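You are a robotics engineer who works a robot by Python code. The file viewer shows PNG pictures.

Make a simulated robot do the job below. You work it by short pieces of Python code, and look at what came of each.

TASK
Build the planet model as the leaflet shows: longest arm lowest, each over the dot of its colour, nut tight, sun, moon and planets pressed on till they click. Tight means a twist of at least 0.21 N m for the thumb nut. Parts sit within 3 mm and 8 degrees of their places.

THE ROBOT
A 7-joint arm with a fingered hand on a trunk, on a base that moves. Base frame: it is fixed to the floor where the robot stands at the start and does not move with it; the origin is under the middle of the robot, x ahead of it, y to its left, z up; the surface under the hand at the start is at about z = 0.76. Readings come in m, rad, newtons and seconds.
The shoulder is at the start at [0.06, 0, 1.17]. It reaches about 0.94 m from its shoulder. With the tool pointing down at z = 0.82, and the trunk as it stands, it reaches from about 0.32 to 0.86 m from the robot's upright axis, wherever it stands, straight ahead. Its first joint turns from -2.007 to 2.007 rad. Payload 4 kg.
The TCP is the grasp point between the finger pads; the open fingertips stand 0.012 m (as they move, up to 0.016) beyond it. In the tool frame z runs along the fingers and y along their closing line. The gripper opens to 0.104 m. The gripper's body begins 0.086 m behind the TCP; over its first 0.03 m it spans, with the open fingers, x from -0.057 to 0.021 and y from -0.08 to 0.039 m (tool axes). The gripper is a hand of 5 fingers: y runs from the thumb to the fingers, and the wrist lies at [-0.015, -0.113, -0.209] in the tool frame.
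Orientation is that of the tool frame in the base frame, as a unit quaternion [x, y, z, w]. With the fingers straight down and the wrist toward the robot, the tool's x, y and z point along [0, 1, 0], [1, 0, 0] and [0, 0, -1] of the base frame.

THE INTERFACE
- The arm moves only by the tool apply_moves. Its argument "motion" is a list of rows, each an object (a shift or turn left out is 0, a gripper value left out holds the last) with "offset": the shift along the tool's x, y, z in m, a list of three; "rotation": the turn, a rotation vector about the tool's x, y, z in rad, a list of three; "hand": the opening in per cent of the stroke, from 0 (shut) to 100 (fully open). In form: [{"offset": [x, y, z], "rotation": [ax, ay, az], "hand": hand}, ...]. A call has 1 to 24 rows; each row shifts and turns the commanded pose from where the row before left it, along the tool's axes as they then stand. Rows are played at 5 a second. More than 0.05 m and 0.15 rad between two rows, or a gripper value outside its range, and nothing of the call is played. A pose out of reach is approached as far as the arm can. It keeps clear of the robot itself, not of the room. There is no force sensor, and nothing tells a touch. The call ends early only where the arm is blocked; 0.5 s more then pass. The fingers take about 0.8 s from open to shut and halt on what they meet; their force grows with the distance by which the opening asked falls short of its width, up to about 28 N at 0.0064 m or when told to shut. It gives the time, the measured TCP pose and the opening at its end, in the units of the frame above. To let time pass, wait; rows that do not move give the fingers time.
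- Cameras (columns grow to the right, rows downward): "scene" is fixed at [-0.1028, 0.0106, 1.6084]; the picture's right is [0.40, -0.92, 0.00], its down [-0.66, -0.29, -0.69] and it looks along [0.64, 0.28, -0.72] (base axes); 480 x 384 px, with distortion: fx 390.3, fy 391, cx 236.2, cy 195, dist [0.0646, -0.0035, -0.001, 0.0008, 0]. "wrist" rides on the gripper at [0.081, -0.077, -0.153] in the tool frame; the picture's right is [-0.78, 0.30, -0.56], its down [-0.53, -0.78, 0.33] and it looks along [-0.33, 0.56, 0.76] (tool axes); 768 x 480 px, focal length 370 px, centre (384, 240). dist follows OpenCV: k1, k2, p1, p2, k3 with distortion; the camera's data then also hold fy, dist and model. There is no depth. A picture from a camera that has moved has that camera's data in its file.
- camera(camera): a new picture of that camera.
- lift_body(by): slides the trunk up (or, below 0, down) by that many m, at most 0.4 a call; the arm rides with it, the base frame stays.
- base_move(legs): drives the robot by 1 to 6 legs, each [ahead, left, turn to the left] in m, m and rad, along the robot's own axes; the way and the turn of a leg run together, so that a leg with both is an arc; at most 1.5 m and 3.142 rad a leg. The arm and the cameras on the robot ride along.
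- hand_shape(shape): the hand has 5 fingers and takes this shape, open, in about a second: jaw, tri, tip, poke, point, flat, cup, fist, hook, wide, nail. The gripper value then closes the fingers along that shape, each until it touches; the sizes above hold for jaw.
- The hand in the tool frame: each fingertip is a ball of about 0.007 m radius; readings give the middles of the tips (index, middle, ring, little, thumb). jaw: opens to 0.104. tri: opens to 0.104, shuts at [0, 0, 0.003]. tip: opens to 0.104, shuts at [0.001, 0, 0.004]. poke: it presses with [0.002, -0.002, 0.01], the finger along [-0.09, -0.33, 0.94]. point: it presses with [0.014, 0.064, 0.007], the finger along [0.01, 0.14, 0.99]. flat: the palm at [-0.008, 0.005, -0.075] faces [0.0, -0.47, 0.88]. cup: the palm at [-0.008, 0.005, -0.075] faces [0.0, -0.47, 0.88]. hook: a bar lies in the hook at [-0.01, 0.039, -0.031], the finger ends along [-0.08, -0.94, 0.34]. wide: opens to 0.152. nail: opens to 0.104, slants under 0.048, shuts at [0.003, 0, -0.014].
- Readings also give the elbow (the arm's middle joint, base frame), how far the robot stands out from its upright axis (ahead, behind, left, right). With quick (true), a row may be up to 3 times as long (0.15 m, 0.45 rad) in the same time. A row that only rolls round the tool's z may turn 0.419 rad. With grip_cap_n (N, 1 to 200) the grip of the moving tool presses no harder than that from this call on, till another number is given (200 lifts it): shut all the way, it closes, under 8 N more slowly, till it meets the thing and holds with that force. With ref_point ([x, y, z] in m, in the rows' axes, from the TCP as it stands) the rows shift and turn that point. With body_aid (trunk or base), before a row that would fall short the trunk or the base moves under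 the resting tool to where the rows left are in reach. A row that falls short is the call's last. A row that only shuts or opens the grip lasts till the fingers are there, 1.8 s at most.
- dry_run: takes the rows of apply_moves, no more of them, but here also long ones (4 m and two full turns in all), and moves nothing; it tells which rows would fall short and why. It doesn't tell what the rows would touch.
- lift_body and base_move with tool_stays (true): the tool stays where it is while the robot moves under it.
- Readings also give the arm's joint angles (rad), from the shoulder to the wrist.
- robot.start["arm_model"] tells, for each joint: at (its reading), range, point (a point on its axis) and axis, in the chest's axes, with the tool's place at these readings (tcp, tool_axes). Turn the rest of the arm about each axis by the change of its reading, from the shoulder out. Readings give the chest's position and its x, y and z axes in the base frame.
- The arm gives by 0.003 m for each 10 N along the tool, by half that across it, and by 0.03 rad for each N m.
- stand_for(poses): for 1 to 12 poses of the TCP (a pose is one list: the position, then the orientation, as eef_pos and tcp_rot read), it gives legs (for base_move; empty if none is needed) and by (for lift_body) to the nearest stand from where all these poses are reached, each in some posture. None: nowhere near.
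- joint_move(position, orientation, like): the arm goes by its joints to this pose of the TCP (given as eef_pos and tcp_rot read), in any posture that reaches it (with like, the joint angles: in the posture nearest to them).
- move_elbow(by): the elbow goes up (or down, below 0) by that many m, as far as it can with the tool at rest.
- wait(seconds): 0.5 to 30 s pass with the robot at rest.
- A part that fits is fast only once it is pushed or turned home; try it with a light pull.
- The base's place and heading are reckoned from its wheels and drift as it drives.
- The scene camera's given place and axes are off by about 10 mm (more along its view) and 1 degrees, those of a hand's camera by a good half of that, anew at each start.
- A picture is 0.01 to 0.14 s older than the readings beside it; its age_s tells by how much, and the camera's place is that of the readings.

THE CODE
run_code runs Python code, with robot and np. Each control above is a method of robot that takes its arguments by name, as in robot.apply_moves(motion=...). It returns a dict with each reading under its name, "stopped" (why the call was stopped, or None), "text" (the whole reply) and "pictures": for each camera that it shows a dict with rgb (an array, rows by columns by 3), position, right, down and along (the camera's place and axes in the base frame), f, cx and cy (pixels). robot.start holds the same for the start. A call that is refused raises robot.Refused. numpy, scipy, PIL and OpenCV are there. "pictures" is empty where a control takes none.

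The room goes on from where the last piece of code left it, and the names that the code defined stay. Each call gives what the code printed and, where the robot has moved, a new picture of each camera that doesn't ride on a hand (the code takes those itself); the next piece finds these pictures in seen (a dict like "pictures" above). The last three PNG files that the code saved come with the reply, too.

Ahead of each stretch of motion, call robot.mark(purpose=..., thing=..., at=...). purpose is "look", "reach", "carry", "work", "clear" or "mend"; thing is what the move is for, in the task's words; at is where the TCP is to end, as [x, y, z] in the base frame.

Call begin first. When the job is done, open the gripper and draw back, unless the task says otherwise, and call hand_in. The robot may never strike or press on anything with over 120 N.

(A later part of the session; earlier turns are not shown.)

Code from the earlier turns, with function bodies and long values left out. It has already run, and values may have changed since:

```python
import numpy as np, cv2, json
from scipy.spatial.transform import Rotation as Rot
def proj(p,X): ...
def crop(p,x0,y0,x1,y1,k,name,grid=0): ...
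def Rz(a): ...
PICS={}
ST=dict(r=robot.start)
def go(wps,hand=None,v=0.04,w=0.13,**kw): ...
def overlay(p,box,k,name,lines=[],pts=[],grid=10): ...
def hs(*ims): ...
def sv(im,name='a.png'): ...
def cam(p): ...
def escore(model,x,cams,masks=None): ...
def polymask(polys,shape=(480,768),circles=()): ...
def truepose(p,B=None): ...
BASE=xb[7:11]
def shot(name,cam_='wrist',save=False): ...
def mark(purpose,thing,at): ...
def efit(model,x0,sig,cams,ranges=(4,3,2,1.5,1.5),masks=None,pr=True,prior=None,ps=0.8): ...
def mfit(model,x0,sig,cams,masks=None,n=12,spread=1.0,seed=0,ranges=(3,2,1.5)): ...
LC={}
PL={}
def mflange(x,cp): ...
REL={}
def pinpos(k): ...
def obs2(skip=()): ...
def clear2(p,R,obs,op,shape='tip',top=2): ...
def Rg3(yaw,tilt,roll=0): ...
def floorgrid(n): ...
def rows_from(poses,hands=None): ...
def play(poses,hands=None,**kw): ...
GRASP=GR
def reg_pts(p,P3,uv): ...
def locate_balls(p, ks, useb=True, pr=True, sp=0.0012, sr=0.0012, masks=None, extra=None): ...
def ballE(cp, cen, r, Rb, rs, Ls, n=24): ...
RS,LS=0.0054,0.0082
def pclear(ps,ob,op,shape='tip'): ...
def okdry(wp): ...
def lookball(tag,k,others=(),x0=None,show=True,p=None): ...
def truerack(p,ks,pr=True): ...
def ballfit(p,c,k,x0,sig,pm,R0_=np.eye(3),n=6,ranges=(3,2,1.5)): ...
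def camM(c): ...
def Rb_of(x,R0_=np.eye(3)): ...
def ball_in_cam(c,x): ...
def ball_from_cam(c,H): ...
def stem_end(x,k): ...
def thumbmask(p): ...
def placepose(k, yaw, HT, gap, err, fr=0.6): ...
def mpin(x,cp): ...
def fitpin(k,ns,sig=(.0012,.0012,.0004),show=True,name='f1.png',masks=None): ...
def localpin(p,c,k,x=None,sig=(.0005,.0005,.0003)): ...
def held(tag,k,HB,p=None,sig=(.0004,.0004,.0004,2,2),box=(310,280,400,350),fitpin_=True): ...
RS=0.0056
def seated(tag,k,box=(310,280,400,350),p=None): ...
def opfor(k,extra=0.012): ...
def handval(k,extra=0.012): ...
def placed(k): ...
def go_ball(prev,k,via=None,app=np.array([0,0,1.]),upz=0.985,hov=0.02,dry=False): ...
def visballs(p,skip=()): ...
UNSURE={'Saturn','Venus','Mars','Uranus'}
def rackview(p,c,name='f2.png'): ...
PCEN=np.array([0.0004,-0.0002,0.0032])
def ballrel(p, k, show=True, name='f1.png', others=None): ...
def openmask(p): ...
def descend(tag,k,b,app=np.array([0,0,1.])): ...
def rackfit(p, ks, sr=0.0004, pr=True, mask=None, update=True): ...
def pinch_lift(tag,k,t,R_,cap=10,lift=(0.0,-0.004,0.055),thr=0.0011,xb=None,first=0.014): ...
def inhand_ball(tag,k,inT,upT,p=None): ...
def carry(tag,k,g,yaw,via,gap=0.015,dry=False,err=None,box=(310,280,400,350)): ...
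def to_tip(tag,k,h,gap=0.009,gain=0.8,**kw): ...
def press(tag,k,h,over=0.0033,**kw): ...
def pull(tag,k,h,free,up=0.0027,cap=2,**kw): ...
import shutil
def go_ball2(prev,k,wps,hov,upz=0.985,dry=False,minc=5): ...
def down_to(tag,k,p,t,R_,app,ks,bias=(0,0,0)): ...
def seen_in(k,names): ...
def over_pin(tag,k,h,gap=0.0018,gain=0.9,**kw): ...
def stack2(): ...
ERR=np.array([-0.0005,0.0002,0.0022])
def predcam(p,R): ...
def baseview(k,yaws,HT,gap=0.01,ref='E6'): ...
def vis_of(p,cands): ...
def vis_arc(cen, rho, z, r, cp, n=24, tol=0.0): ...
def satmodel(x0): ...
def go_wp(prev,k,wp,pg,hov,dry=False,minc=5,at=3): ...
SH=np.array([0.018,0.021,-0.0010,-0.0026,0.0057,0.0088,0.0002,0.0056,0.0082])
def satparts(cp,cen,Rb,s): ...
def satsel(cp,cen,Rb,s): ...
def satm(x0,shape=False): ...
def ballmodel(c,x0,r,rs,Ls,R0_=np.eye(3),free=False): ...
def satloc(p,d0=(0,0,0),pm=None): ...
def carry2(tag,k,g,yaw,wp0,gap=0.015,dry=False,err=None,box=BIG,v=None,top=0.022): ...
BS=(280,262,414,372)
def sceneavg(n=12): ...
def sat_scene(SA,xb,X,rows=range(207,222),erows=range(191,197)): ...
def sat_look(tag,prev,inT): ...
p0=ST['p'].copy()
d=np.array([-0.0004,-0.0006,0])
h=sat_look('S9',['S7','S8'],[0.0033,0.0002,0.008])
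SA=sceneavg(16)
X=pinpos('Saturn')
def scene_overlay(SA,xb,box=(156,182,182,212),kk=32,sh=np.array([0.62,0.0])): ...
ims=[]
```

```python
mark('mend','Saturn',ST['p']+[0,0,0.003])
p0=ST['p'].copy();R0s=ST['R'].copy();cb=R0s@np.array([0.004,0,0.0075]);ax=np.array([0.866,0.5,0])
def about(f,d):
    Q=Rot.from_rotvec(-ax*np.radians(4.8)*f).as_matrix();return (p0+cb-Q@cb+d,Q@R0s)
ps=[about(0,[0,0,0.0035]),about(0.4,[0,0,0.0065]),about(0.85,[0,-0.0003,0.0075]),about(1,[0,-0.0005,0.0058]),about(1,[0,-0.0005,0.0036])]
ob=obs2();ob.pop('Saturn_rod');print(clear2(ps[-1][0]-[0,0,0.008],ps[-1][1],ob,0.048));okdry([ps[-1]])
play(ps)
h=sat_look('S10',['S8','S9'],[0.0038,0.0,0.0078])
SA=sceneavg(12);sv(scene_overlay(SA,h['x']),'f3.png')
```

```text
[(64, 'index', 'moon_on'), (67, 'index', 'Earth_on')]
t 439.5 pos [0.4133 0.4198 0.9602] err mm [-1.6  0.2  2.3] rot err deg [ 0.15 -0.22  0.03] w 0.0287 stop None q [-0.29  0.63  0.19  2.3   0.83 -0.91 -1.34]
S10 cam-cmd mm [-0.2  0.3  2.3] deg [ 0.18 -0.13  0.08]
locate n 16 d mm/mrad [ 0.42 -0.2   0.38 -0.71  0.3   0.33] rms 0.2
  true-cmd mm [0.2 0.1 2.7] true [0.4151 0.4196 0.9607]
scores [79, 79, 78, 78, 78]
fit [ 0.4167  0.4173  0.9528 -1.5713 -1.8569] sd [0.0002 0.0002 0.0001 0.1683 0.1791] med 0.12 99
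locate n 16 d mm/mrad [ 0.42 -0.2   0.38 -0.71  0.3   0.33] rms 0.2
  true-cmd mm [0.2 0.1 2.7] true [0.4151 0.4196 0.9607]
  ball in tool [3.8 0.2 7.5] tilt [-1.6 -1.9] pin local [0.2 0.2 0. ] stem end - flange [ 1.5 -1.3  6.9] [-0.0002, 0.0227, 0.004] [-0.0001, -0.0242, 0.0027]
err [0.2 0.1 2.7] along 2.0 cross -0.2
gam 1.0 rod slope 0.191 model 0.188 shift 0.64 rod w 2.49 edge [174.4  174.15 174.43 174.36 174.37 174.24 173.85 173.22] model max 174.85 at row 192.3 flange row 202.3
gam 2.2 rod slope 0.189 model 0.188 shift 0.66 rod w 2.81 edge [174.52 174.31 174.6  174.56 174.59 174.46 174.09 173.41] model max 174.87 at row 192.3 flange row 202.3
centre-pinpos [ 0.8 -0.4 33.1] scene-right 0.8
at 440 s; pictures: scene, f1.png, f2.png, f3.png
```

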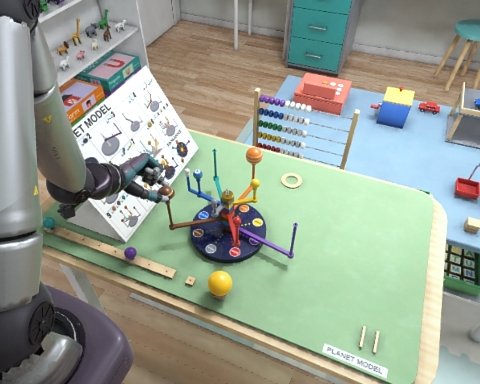

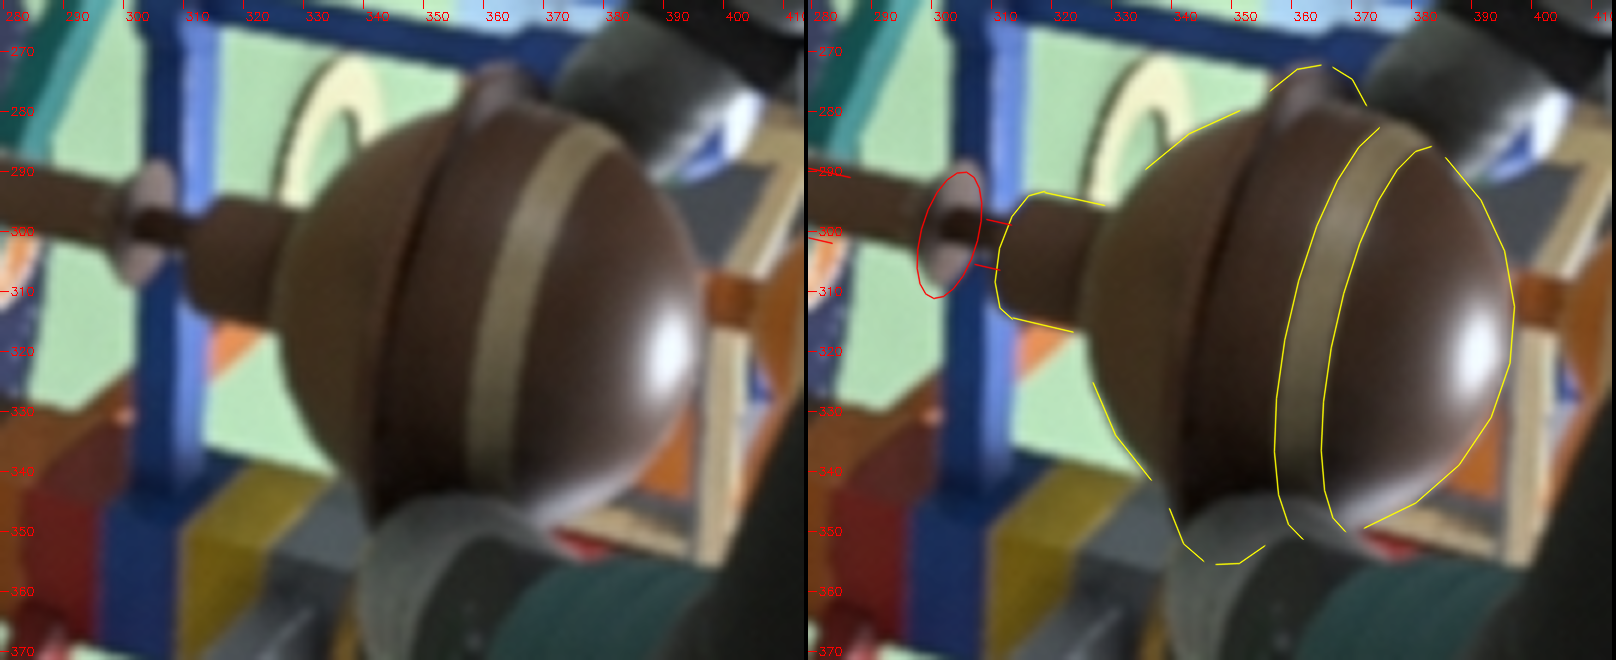

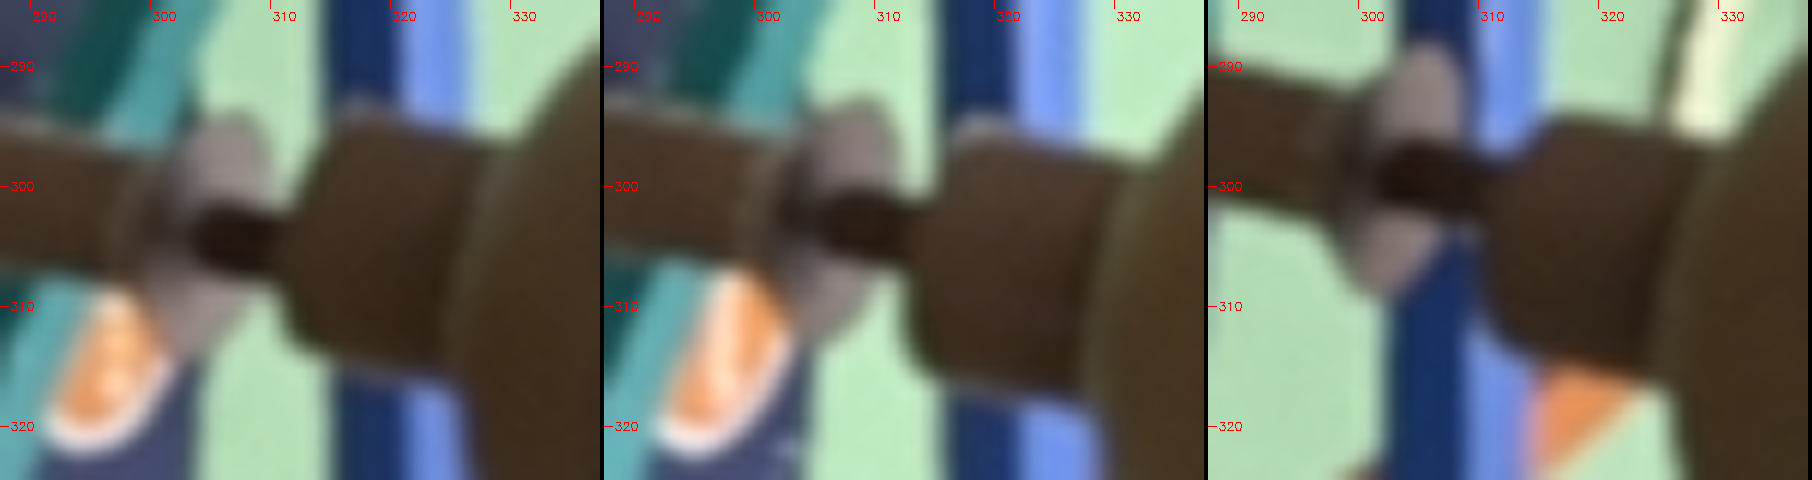

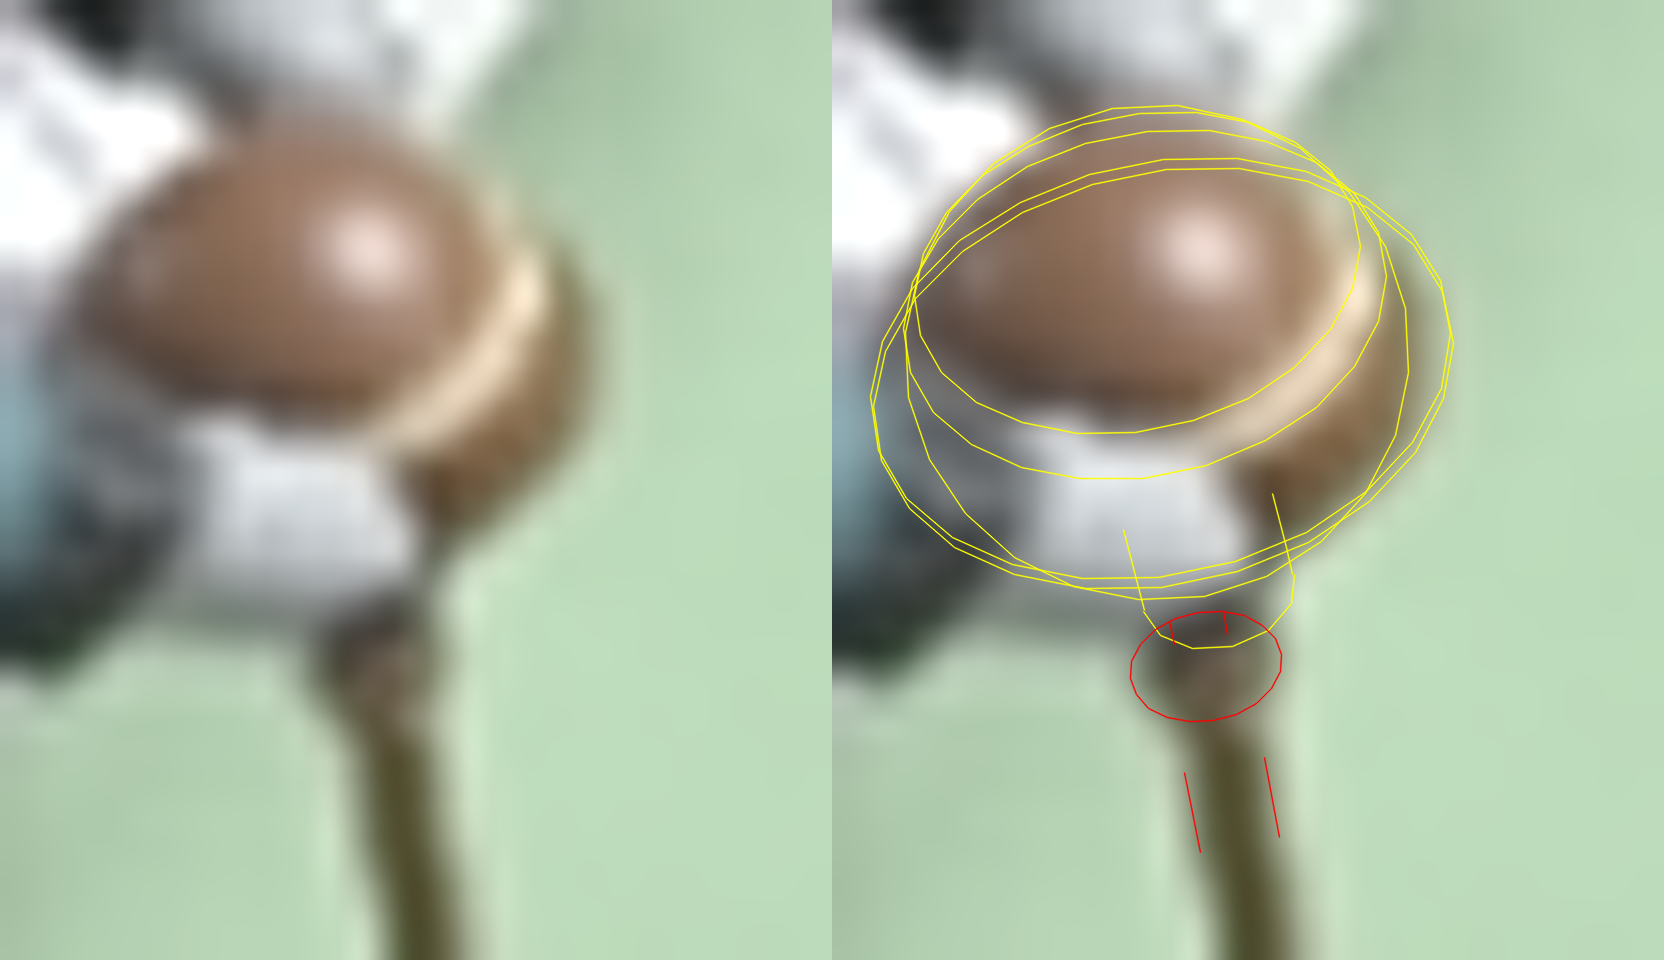

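```python
def localpin(p,c,k,x=None,sig=(.0008,.0008,.0003)):
    pm=thumbmask(p).copy()
    if x is not None:
        r=PL[k][3];E,S_=ballE(c['position'],x[:3],r+0.0008,Rb_of(x),RS+0.0008,r+LS+0.0008)
        for Q in (proj(c,np.vstack(E)),proj(c,np.vstack(S_+[x[None,:3]]))):
            pm|=polymask([cv2.convexHull(np.round(Q).astype(np.int32))[:,0]])
    los=pinpos(k)-c['position'];los[2]=0;los/=np.linalg.norm(los);cr=np.array([-los[1],los[0],0]);X0=pinpos(k)
    m=lambda y,cp:mpin(X0+cr*y[0]+los*y[1]+[0,0,y[2]],cp);best=None
    for s in (-0.0012,-0.0006,0,0.0006,0.0012):
        y=efit(m,[s,0,0],[.001,.0002,.0003],[c],masks=[pm],ranges=(2,1.5,1.2),pr=False,prior=[0,0,0]);sc=escore(m,y,[c],[pm])-(y[0]/0.001)**2
        if best is None or sc>best[0]: best=(sc,y)
    y=best[1];return X0+cr*y[0]+los*y[1]+[0,0,y[2]]
X_=localpin(h['p'],h['c'],'Saturn',h['x']);o=stem_end(h['x'],'Saturn')-X_;print((X_-pinpos('Saturn'))*1e3,'cross',(o[0]*.59+o[1]*.81)*1e3)
mark('work','Saturn',pinpos('Saturn')+[0,0,0.018+LS+0.009])
play([(ST['p']+[0.0006,0.0013,0.0],ST['R'])])
h=sat_look('S11',['S9','S10'],[0.0039,0.0,0.0075])
```

```text
[0.6698 0.8746 0.0625] cross -1.0432298741060415
t 440.1 pos [0.4142 0.4209 0.9603] err mm [-1.3 -0.   2.4] rot err deg [ 0.24 -0.28  0.07] w 0.0287 stop None q [-0.29  0.63  0.19  2.29  0.84 -0.91 -1.34]
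S11 cam-cmd mm [-0.6 -1.2  1.5] deg [ 0.14 -0.18  0.1 ]
locate n 13 d mm/mrad [ 0.4   0.73  0.76 -1.37 -0.22  1.35] rms 0.13
  true-cmd mm [-0.  -0.3  2.4] true [0.4154 0.4206 0.9603]
scores [79, 79, 79, 79, 79]
fit [ 0.417   0.4183  0.9524 -1.5451 -1.9594] sd [0.0002 0.0002 0.0001 0.1706 0.1756] med 0.14 100
locate n 13 d mm/mrad [ 0.4   0.73  0.76 -1.37 -0.22  1.35] rms 0.13
  true-cmd mm [-0.  -0.3  2.4] true [0.4154 0.4206 0.9603]
  ball in tool [3.8 0.1 7.4] tilt [-1.6 -2. ] pin local [ 0.6  0.8 -0.1] stem end - flange [ 1.4 -0.9  6.6] [-0.0002, 0.0227, 0.004] [-0.0001, -0.0242, 0.0027]
err [-0.  -0.3  2.4] along 1.7 cross 0.1
gam 1.0 rod slope 0.189 model 0.188 shift 0.63 rod w 2.48 edge [174.09 174.14 174.23 174.3  174.27 174.   173.46 173.04] model max 174.54 at row 192.2 flange row 202.3
gam 2.2 rod slope 0.187 model 0.188 shift 0.65 rod w 2.8 edge [174.23 174.3  174.44 174.5  174.49 174.25 173.72 173.22] model max 174.56 at row 192.2 flange row 202.3
centre-pinpos [ 1.1  0.6 32.8] scene-right 0.2
at 440 s; pictures: scene, f1.png, f2.png
```

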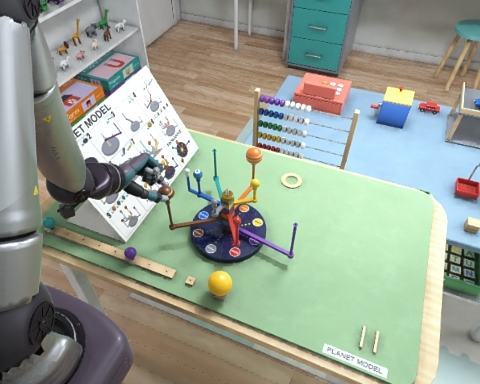

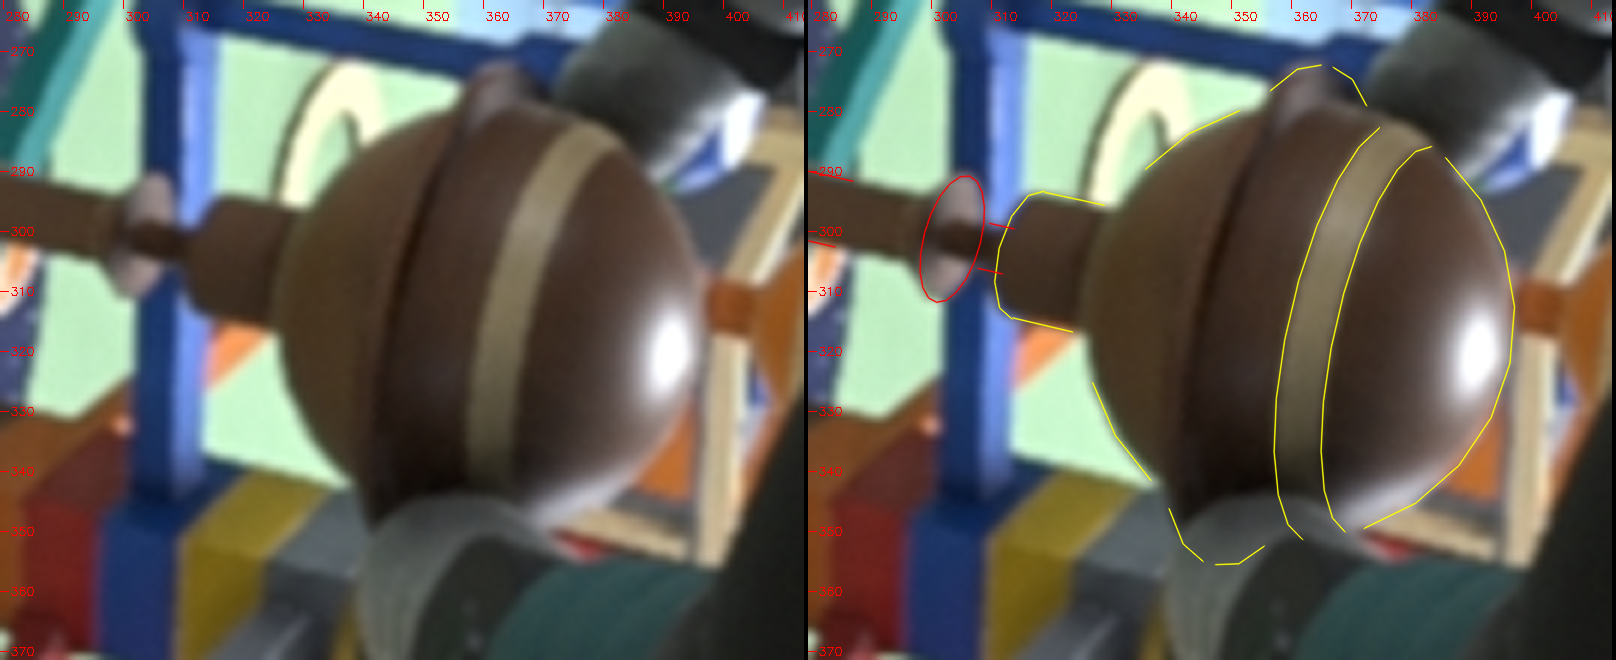

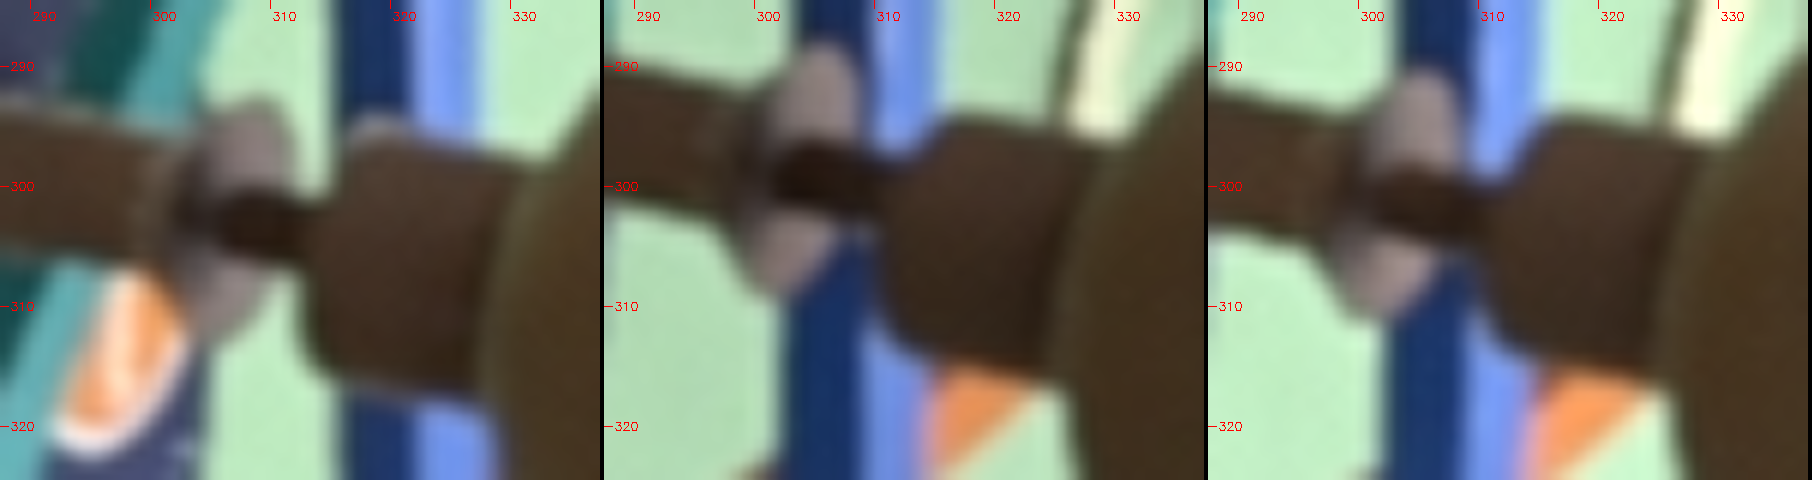

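```python
p0=ST['p'].copy();d=np.array([0.0001,0.0003,0])
play([(p0+d+[0,0,-z],ST['R']) for z in (0.0009,0.0019,0.003,0.0042)])
h=sat_look('S12',['S10','S11'],[0.0035,0.0,0.0075])
```

```text
t 441.3 pos [0.4153 0.4216 0.9562] err mm [-0.3  0.4  2.5] rot err deg [ 0.11 -0.2   0.12] w 0.0287 stop None q [-0.29  0.65  0.19  2.29  0.83 -0.92 -1.33]
S12 cam-cmd mm [ 0.5 -0.5  1.9] deg [ 0.15 -0.14  0.13]
locate n 17 d mm/mrad [ 0.43  0.36  0.56 -0.18  1.05  0.38] rms 0.16
  true-cmd mm [ 0.9 -0.1  2.3] true [0.4165 0.4211 0.9561]
scores [79, 79, 78, 78, 78]
fit [ 0.4181  0.4187  0.9482 -2.3865 -2.2392] sd [0.0002 0.0002 0.0001 0.17   0.1872] med 0.14 100
locate n 17 d mm/mrad [ 0.43  0.36  0.56 -0.18  1.05  0.38] rms 0.16
  true-cmd mm [ 0.9 -0.1  2.3] true [0.4165 0.4211 0.9561]
  ball in tool [3.8 0.2 7.5] tilt [-2.4 -2.3] pin local [ 1.   1.4 -0. ] stem end - flange [ 2.2 -1.5  2.4] [-0.0002, 0.0227, 0.004] [-0.0001, -0.0242, 0.0027]
err [ 0.9 -0.1  2.3] along 2.7 cross 0.0
gam 1.0 rod slope 0.193 model 0.188 shift 0.62 rod w 2.5 edge [173.75 174.41 174.15 174.25 174.35 174.31 174.12 173.62] model max 174.84 at row 193.1 flange row 202.3
gam 2.2 rod slope 0.191 model 0.188 shift 0.64 rod w 2.82 edge [173.9  174.52 174.34 174.44 174.57 174.53 174.3  173.85] model max 174.86 at row 193.1 flange row 202.3
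centre-pinpos [ 2.2  1.  28.5] scene-right 0.6
at 441 s; pictures: scene, f1.png, f2.png
```

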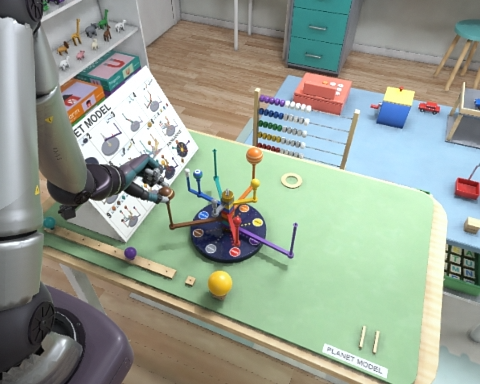

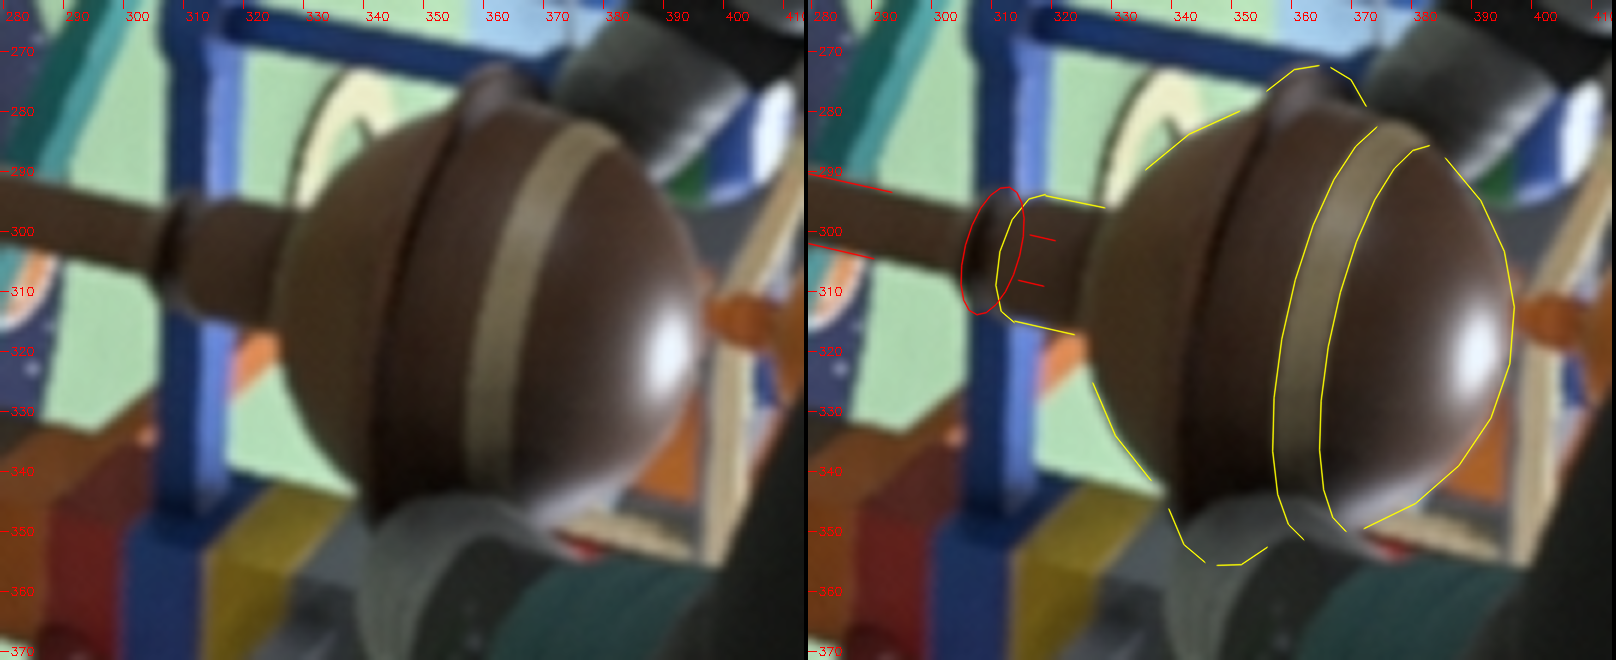

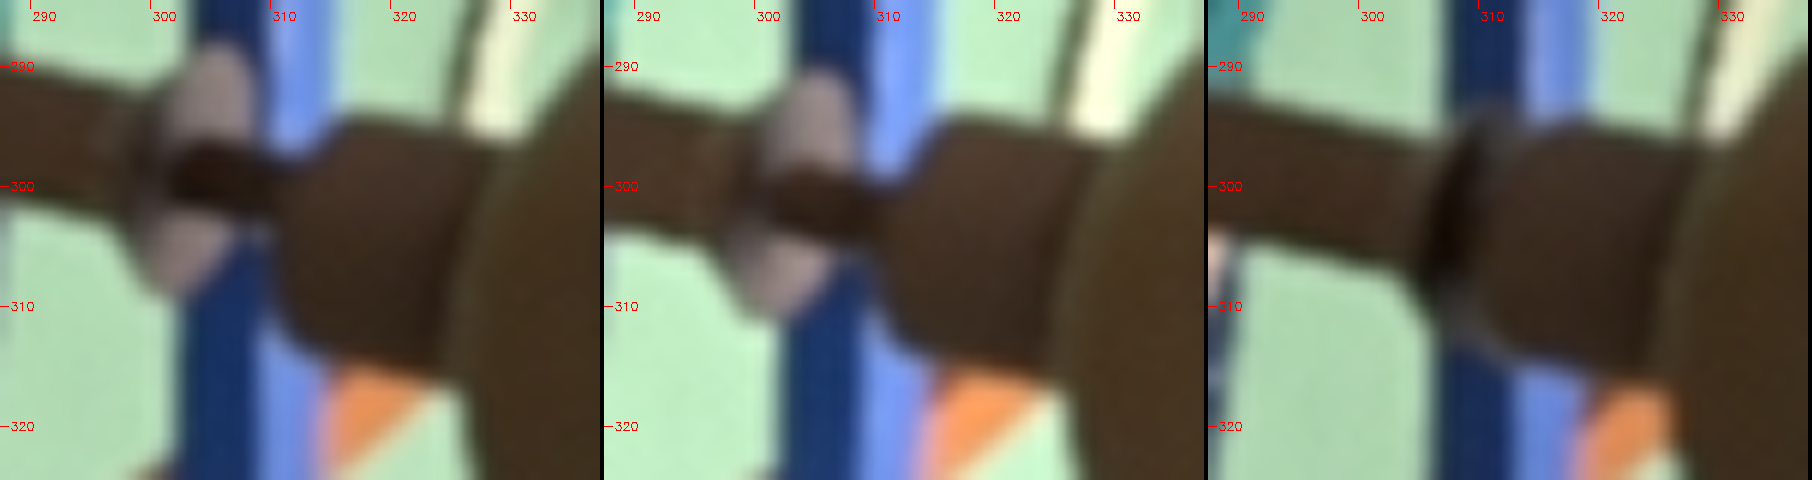

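```python
p0=ST['p'].copy();d=np.array([-0.0001,-0.0002,0])
play([(p0+d*f+[0,0,-z],ST['R']) for f,z in ((0.5,0.002),(1,0.0038),(1,0.0055),(1,0.007))])
h=sat_look('S13',['S11','S12'],[0.002,0.0,0.0068])
```

```text
t 442.7 pos [0.416  0.4206 0.9506] err mm [ 0.5 -0.4  3.9] rot err deg [ 0.21 -0.55  0.1 ] w 0.0306 stop None q [-0.29  0.67  0.19  2.28  0.82 -0.94 -1.32]
S13 cam-cmd mm [-0.1 -1.7  3.5] deg [-0.01 -0.37  0.01]
locate n 12 d mm/mrad [1.32 1.69 0.48 0.16 0.29 0.31] rms 0.11
  true-cmd mm [1.3 0.  3.9] true [0.4167 0.4209 0.9506]
scores [73, 73, 73, 73, 73]
fit [ 0.4186  0.4183  0.9447 -0.8926 -0.8139] sd [0.0002 0.0002 0.0001 0.1863 0.2045] med 0.14 94
locate n 12 d mm/mrad [1.32 1.69 0.48 0.16 0.29 0.31] rms 0.11
  true-cmd mm [1.3 0.  3.9] true [0.4167 0.4209 0.9506]
  ball in tool [2.2 0.3 6.4] tilt [-1.  -0.9] pin local [ 1.2  1.5 -0. ] stem end - flange [ 1.9 -1.3 -1.2] [0.0, 0.0202, 0.0036] [-0.0011, -0.0245, 0.0029]
err [1.3 0.  3.9] along 2.4 cross 0.1
gam 1.0 rod slope 0.193 model 0.188 shift 0.58 rod w 2.52 edge [175.26 175.   174.16 174.82 174.86 174.85 174.84 174.62] model max 175.21 at row 194.0 flange row 202.3
gam 2.2 rod slope 0.19 model 0.188 shift 0.6 rod w 2.85 edge [175.33 175.08 174.31 174.9  174.98 174.98 174.96 174.77] model max 175.23 at row 194.0 flange row 202.3
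centre-pinpos [ 2.7  0.6 25. ] scene-right 1.2
at 443 s; pictures: scene, f1.png, f2.png
```

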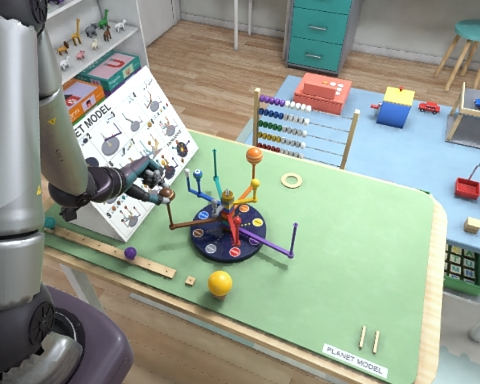

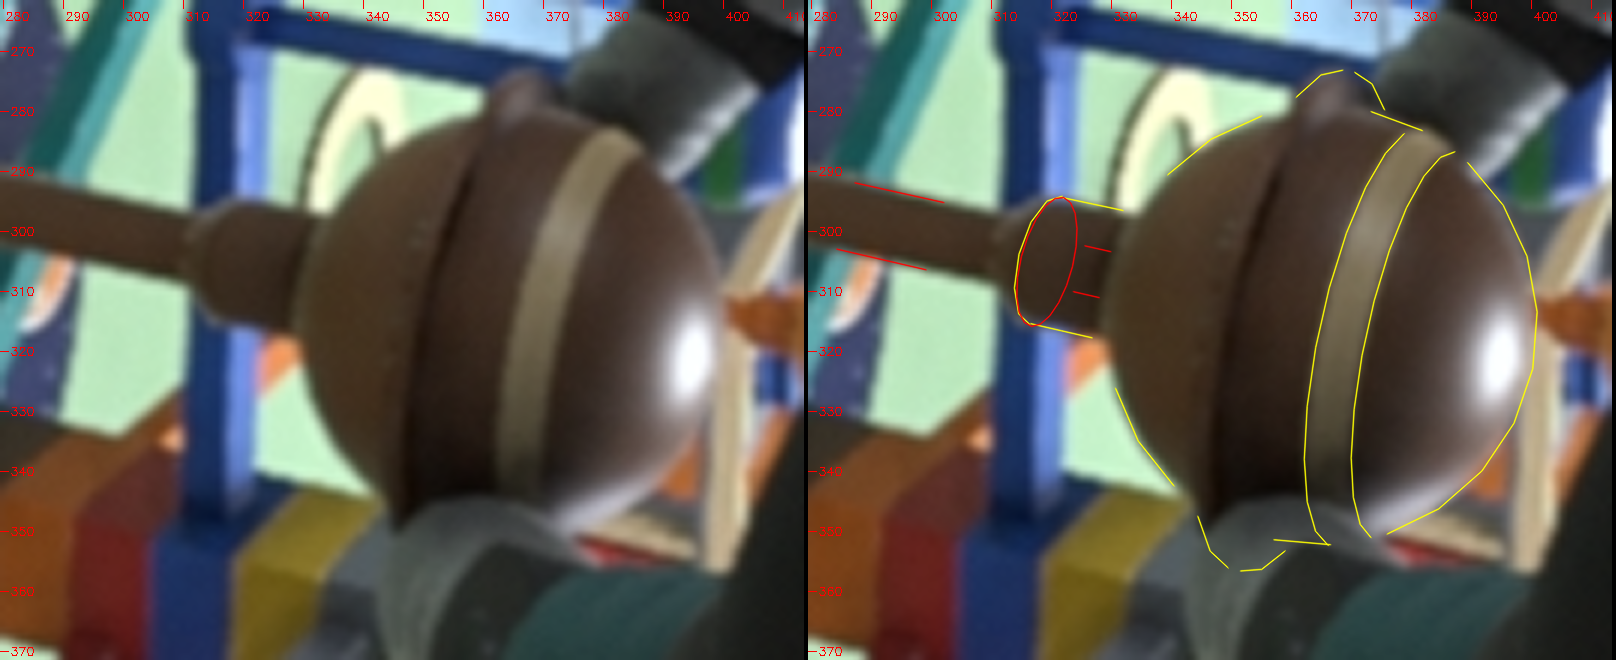

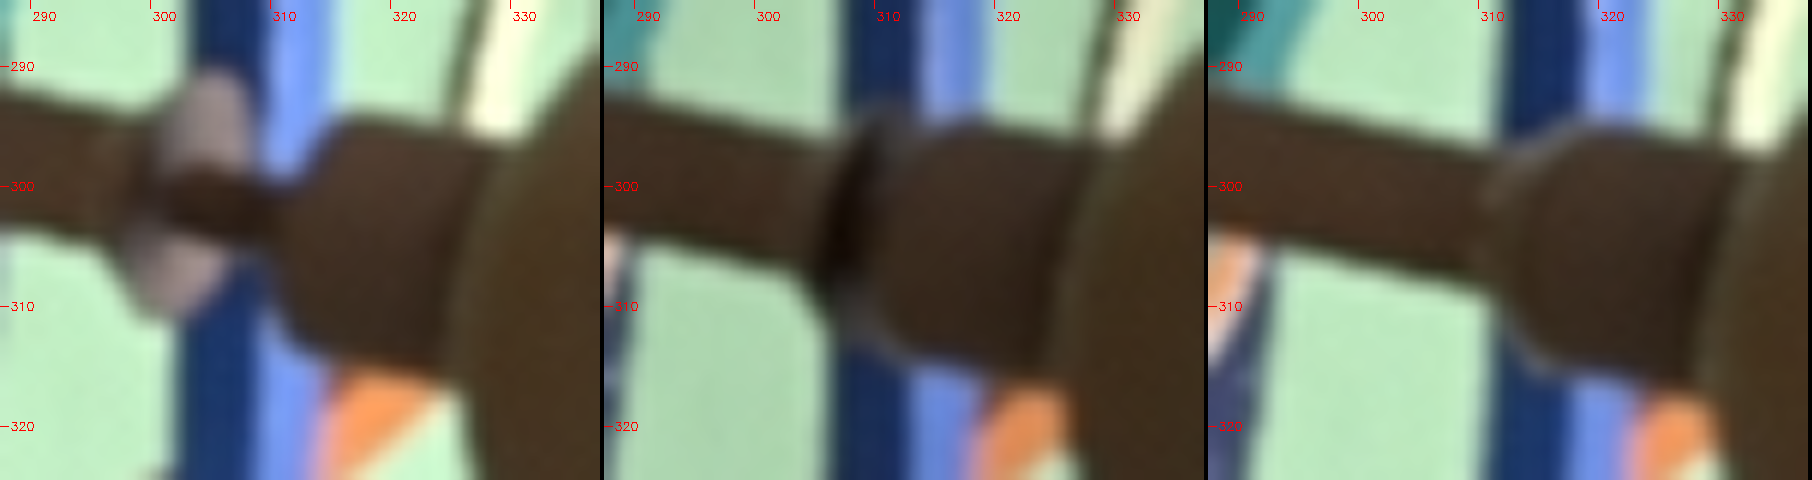

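```python
shutil.copy('f1.png','f2.png')
play([(ST['p']+[0,0,z],ST['R']) for z in (0.003,0.0052,0.0072)],[0,None,None],grip_cap_n=3)
p=shot('S14');c,t,R_=truepose(p);LC['S14']=c;x0=h['x']*[1,1,1,0,0]
x=mfit(satm(x0),x0,[.0008,.0008,.002,1,1],[c],masks=[thumbmask(p)],n=10,ranges=(3,2,1.5));print('moved',((x[:3]-h['x'][:3])*1e3).round(1),'in tool',(R_.T@(x[:3]-t)*1e3).round(1))
b=(288,285,338,325);sv(hs(*[np.array(crop(PICS[n],*b,12,None,10)) for n in ('S12','S13','S14')]),'f2.png');sv(hs(crop(PICS['S13'],*BS,6,None,10),crop(p,*BS,6,None,10)),'f1.png')
```

```text
t 444.0 pos [0.4144 0.4201 0.956 ] err mm [-1.1 -0.8  2.1] rot err deg [ 0.21 -0.13  0.01] w 0.0293 stop None q [-0.29  0.65  0.19  2.29  0.83 -0.92 -1.33]
S14 cam-cmd mm [1.  0.5 2.1] deg [ 0.14 -0.17  0.13]
locate n 16 d mm/mrad [-0.06 -0.87  0.42  0.16  0.8   0.26] rms 0.17
  true-cmd mm [ 0.9 -0.3  2.4] true [0.4164 0.4206 0.9563]
scores [73, 73, 73, 73, 73]
fit [ 0.4184  0.4177  0.945  -0.4213 -0.5331] sd [0.0002 0.0002 0.0001 0.1772 0.1845] med 0.13 98
moved [-0.2 -0.6  0.3] in tool [ 5.8  0.3 10.3]
at 444 s; pictures: scene, f2.png, f1.png
```

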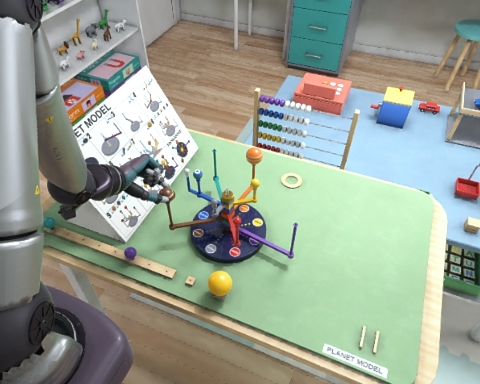

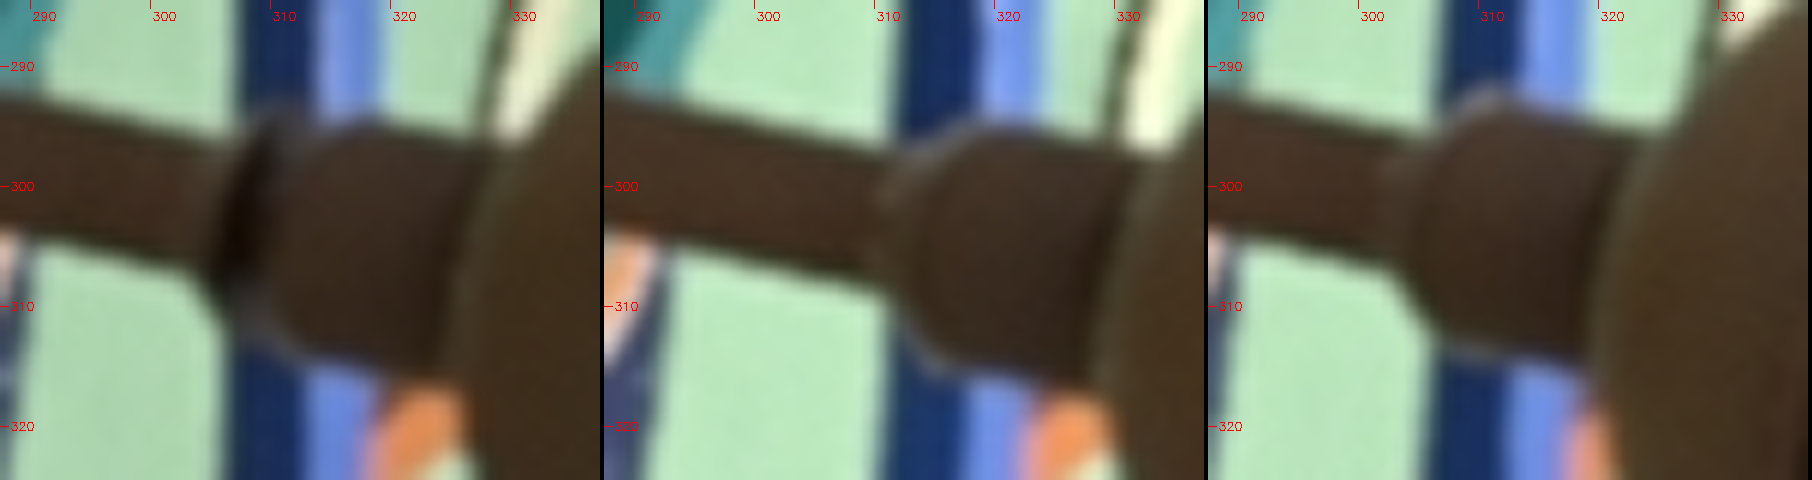

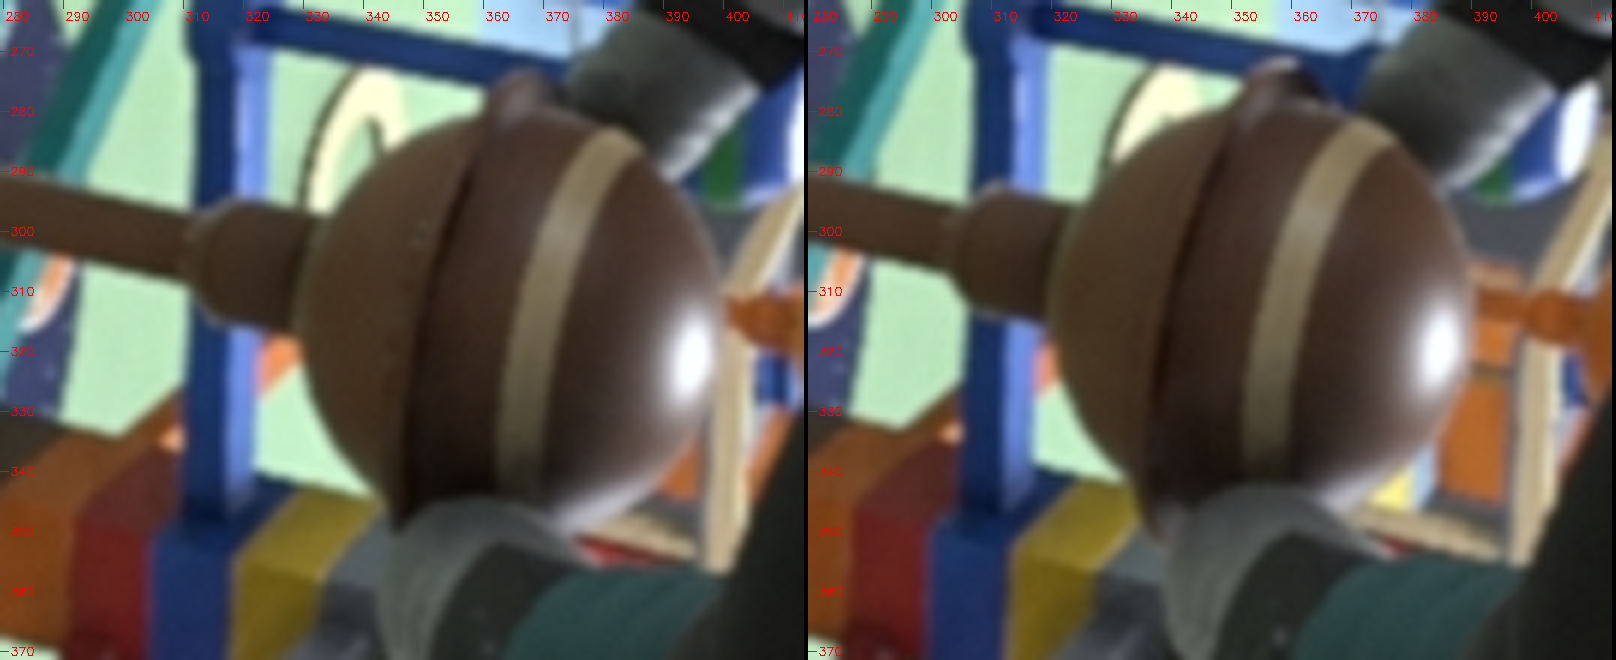

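```python
for n in ('S4','S5','S12','S14'):
    c_=LC[n];out=[]
    for k in ('Jupiter','Earth','moon','Uranus','Venus','Mercury','Saturn'):
        X0=pinpos(k);los=X0-c_['position'];los[2]=0;los/=np.linalg.norm(los);cr=np.array([-los[1],los[0],0])
        u=proj(c_,X0-[0,0,0.02])
        if not(10<u[0]<758 and 10<u[1]<470) or thumbmask(PICS[n])[int(u[1]),int(u[0])]: continue
        m=lambda y,cp:[np.array([X0+cr*(y[0]+s*0.003)-[0,0,z0],X0+cr*(y[0]+s*0.003)-[0,0,z0+0.008]]) for s in (1,-1) for z0 in (0.008,0.016,0.024)]
        y=mfit(m,[0.0],[.0015],[c_],masks=[thumbmask(PICS[n])],n=5,ranges=(3,2,1.5)) if False else efit(m,[0.0008 if k=='Saturn' else 0.0],[.002],[c_],masks=[thumbmask(PICS[n])],ranges=(3,2,1.5),pr=False)
        out.append((k,round(float(y[0])*1e3,1)))
    print(n,out)
sv(hs(crop(PICS['S4'],100,130,420,440,3,None,20),crop(PICS['S14'],100,130,420,440,3,None,20)),'f1.png')
```

```text
S4 [('Jupiter', -0.8), ('Earth', -0.5), ('moon', -0.3), ('Uranus', -0.3), ('Mercury', -0.8), ('Saturn', 0.3)]
S5 [('Jupiter', -0.6), ('Earth', -0.4), ('moon', -0.3), ('Uranus', -0.5), ('Mercury', -0.7), ('Saturn', 1.0)]
S12 [('Jupiter', -0.3), ('Earth', -0.5), ('moon', -0.4), ('Uranus', -0.7), ('Mercury', -0.8), ('Saturn', 1.8)]
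S14 [('Jupiter', -1.9), ('Earth', -0.5), ('moon', -0.4), ('Uranus', -0.4), ('Mercury', -0.8), ('Saturn', 1.5)]
at 444 s; pictures: f1.png
```

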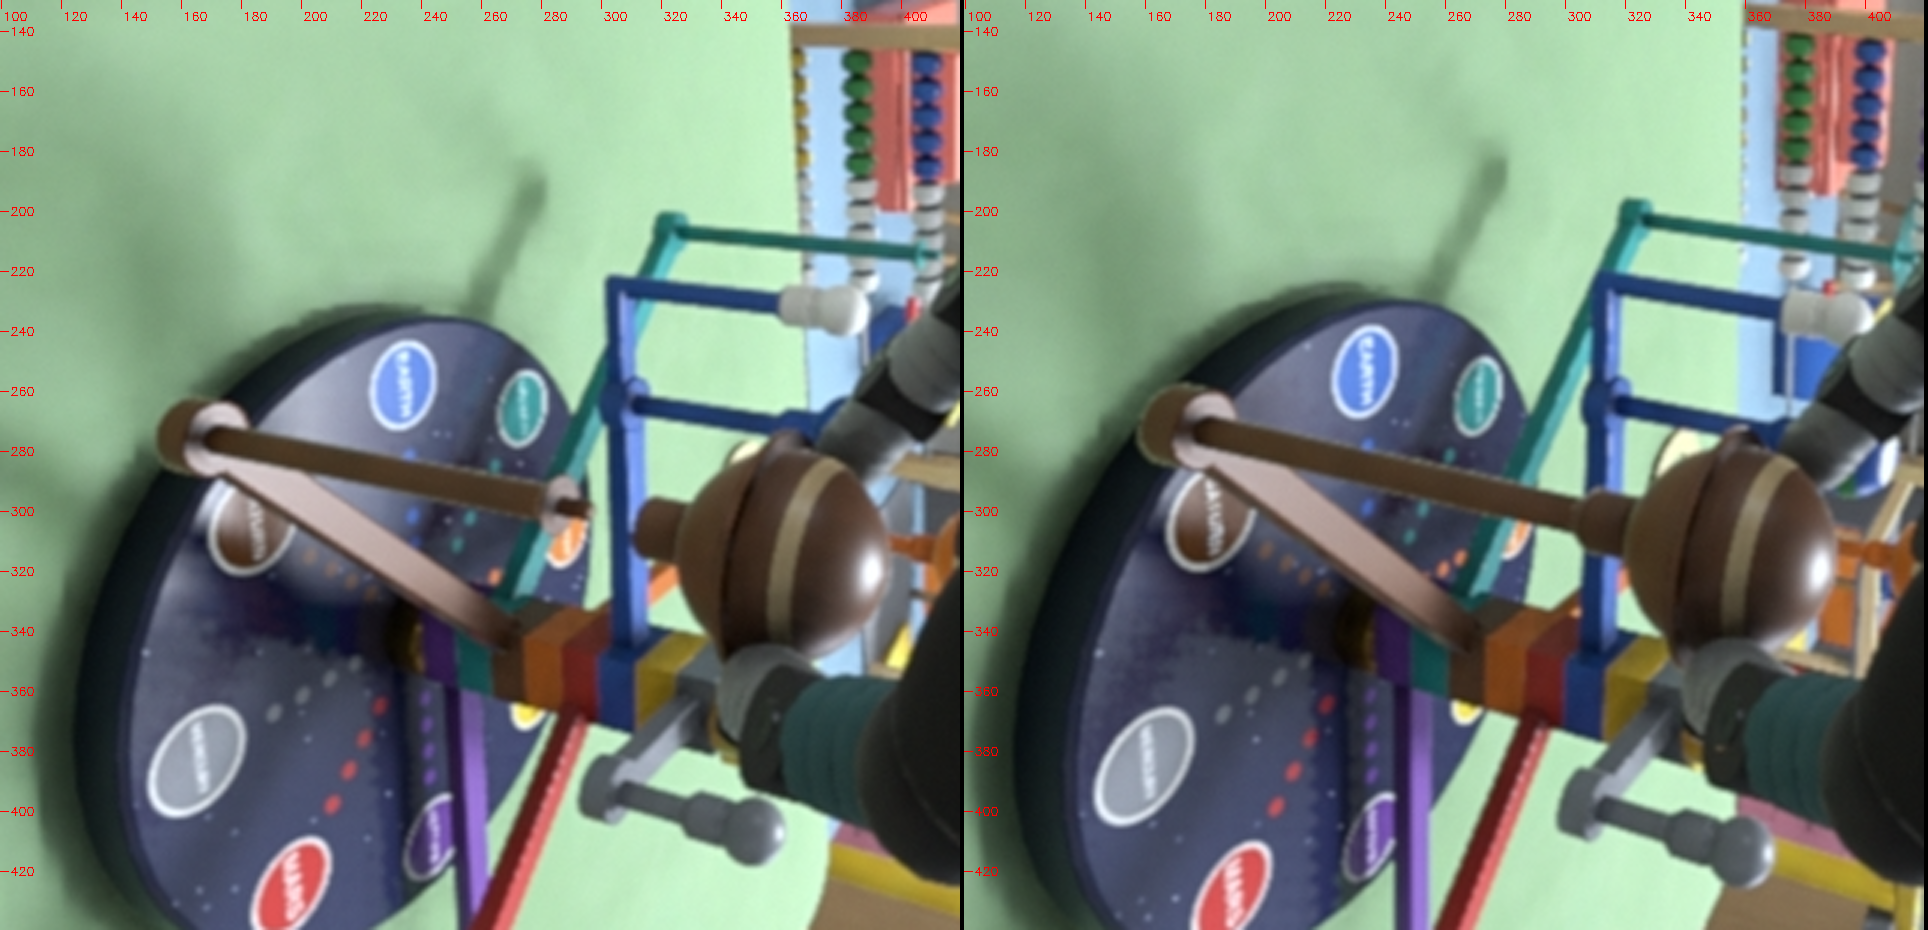

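```python
REL['Saturn']=REL['Saturn']+Rz(-BASE[3])@np.array([0.0009,0.0012,0]);UNSURE.discard('Saturn') if hasattr(UNSURE,'discard') else None
k='Uranus';Rg=Rg3(*GRASP[k]);pg=PL[k][:3]-Rg@PCEN-ERR;hov=np.array([-0.005,0,0.038])
wpU=[(ST['p']+[-0.012,0.006,0.032],None),(np.array([0.32,0.455,0.99]),Rg3(18,-36,0)),(np.array([0.258,0.57,0.93]),Rg),(pg+[-0.045,-0.015,0.078],Rg),(pg+hov,Rg)]
go_wp('Saturn',k,wpU,pg,hov,dry=True)
baseview('Uranus',[-60,-45,-30,-15,0],(PCEN,Rg.T@np.array([0,0,1.])))
```

```text
12 [(23, 'index', 'Uranus', 10), (28, 'index', 'Saturn_on', 0), (28, 'index', 'Uranus', 9)] ([(110, 'leaf', 12), (110, 'leaf', 12)], 'joint margin', np.float64(0.27), array([-0.83,  1.23,  0.41,  1.45,  1.71, -1.13, -1.19])) down [[(61, 'index', 'table')], [(42, 'index', 'table')], [(23, 'index', 'table')]] lift [(35, 'index', 'table')]
-60 vis 20 /24 centre [342. 374.] [(58, 'curl', 'Jupiter_on'), (65, 'index', 'Jupiter_on')]
-45 vis 13 /24 centre [326. 417.] [(59, 'curl', 'Jupiter_on'), (72, 'index', 'Jupiter_on')]
-30 vis 13 /24 centre [300. 460.] [(64, 'curl', 'Jupiter_on'), (74, 'thumb', 'moon_on')]
-15 vis 10 /24 centre [263. 502.] [(69, 'thumb', 'moon_on'), (72, 'curl', 'Jupiter_on')]
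0 vis 8 /24 centre [213. 542.] [(66, 'thumb', 'Earth_on'), (66, 'thumb', 'moon_on')]
at 444 s; pictures: scene
```

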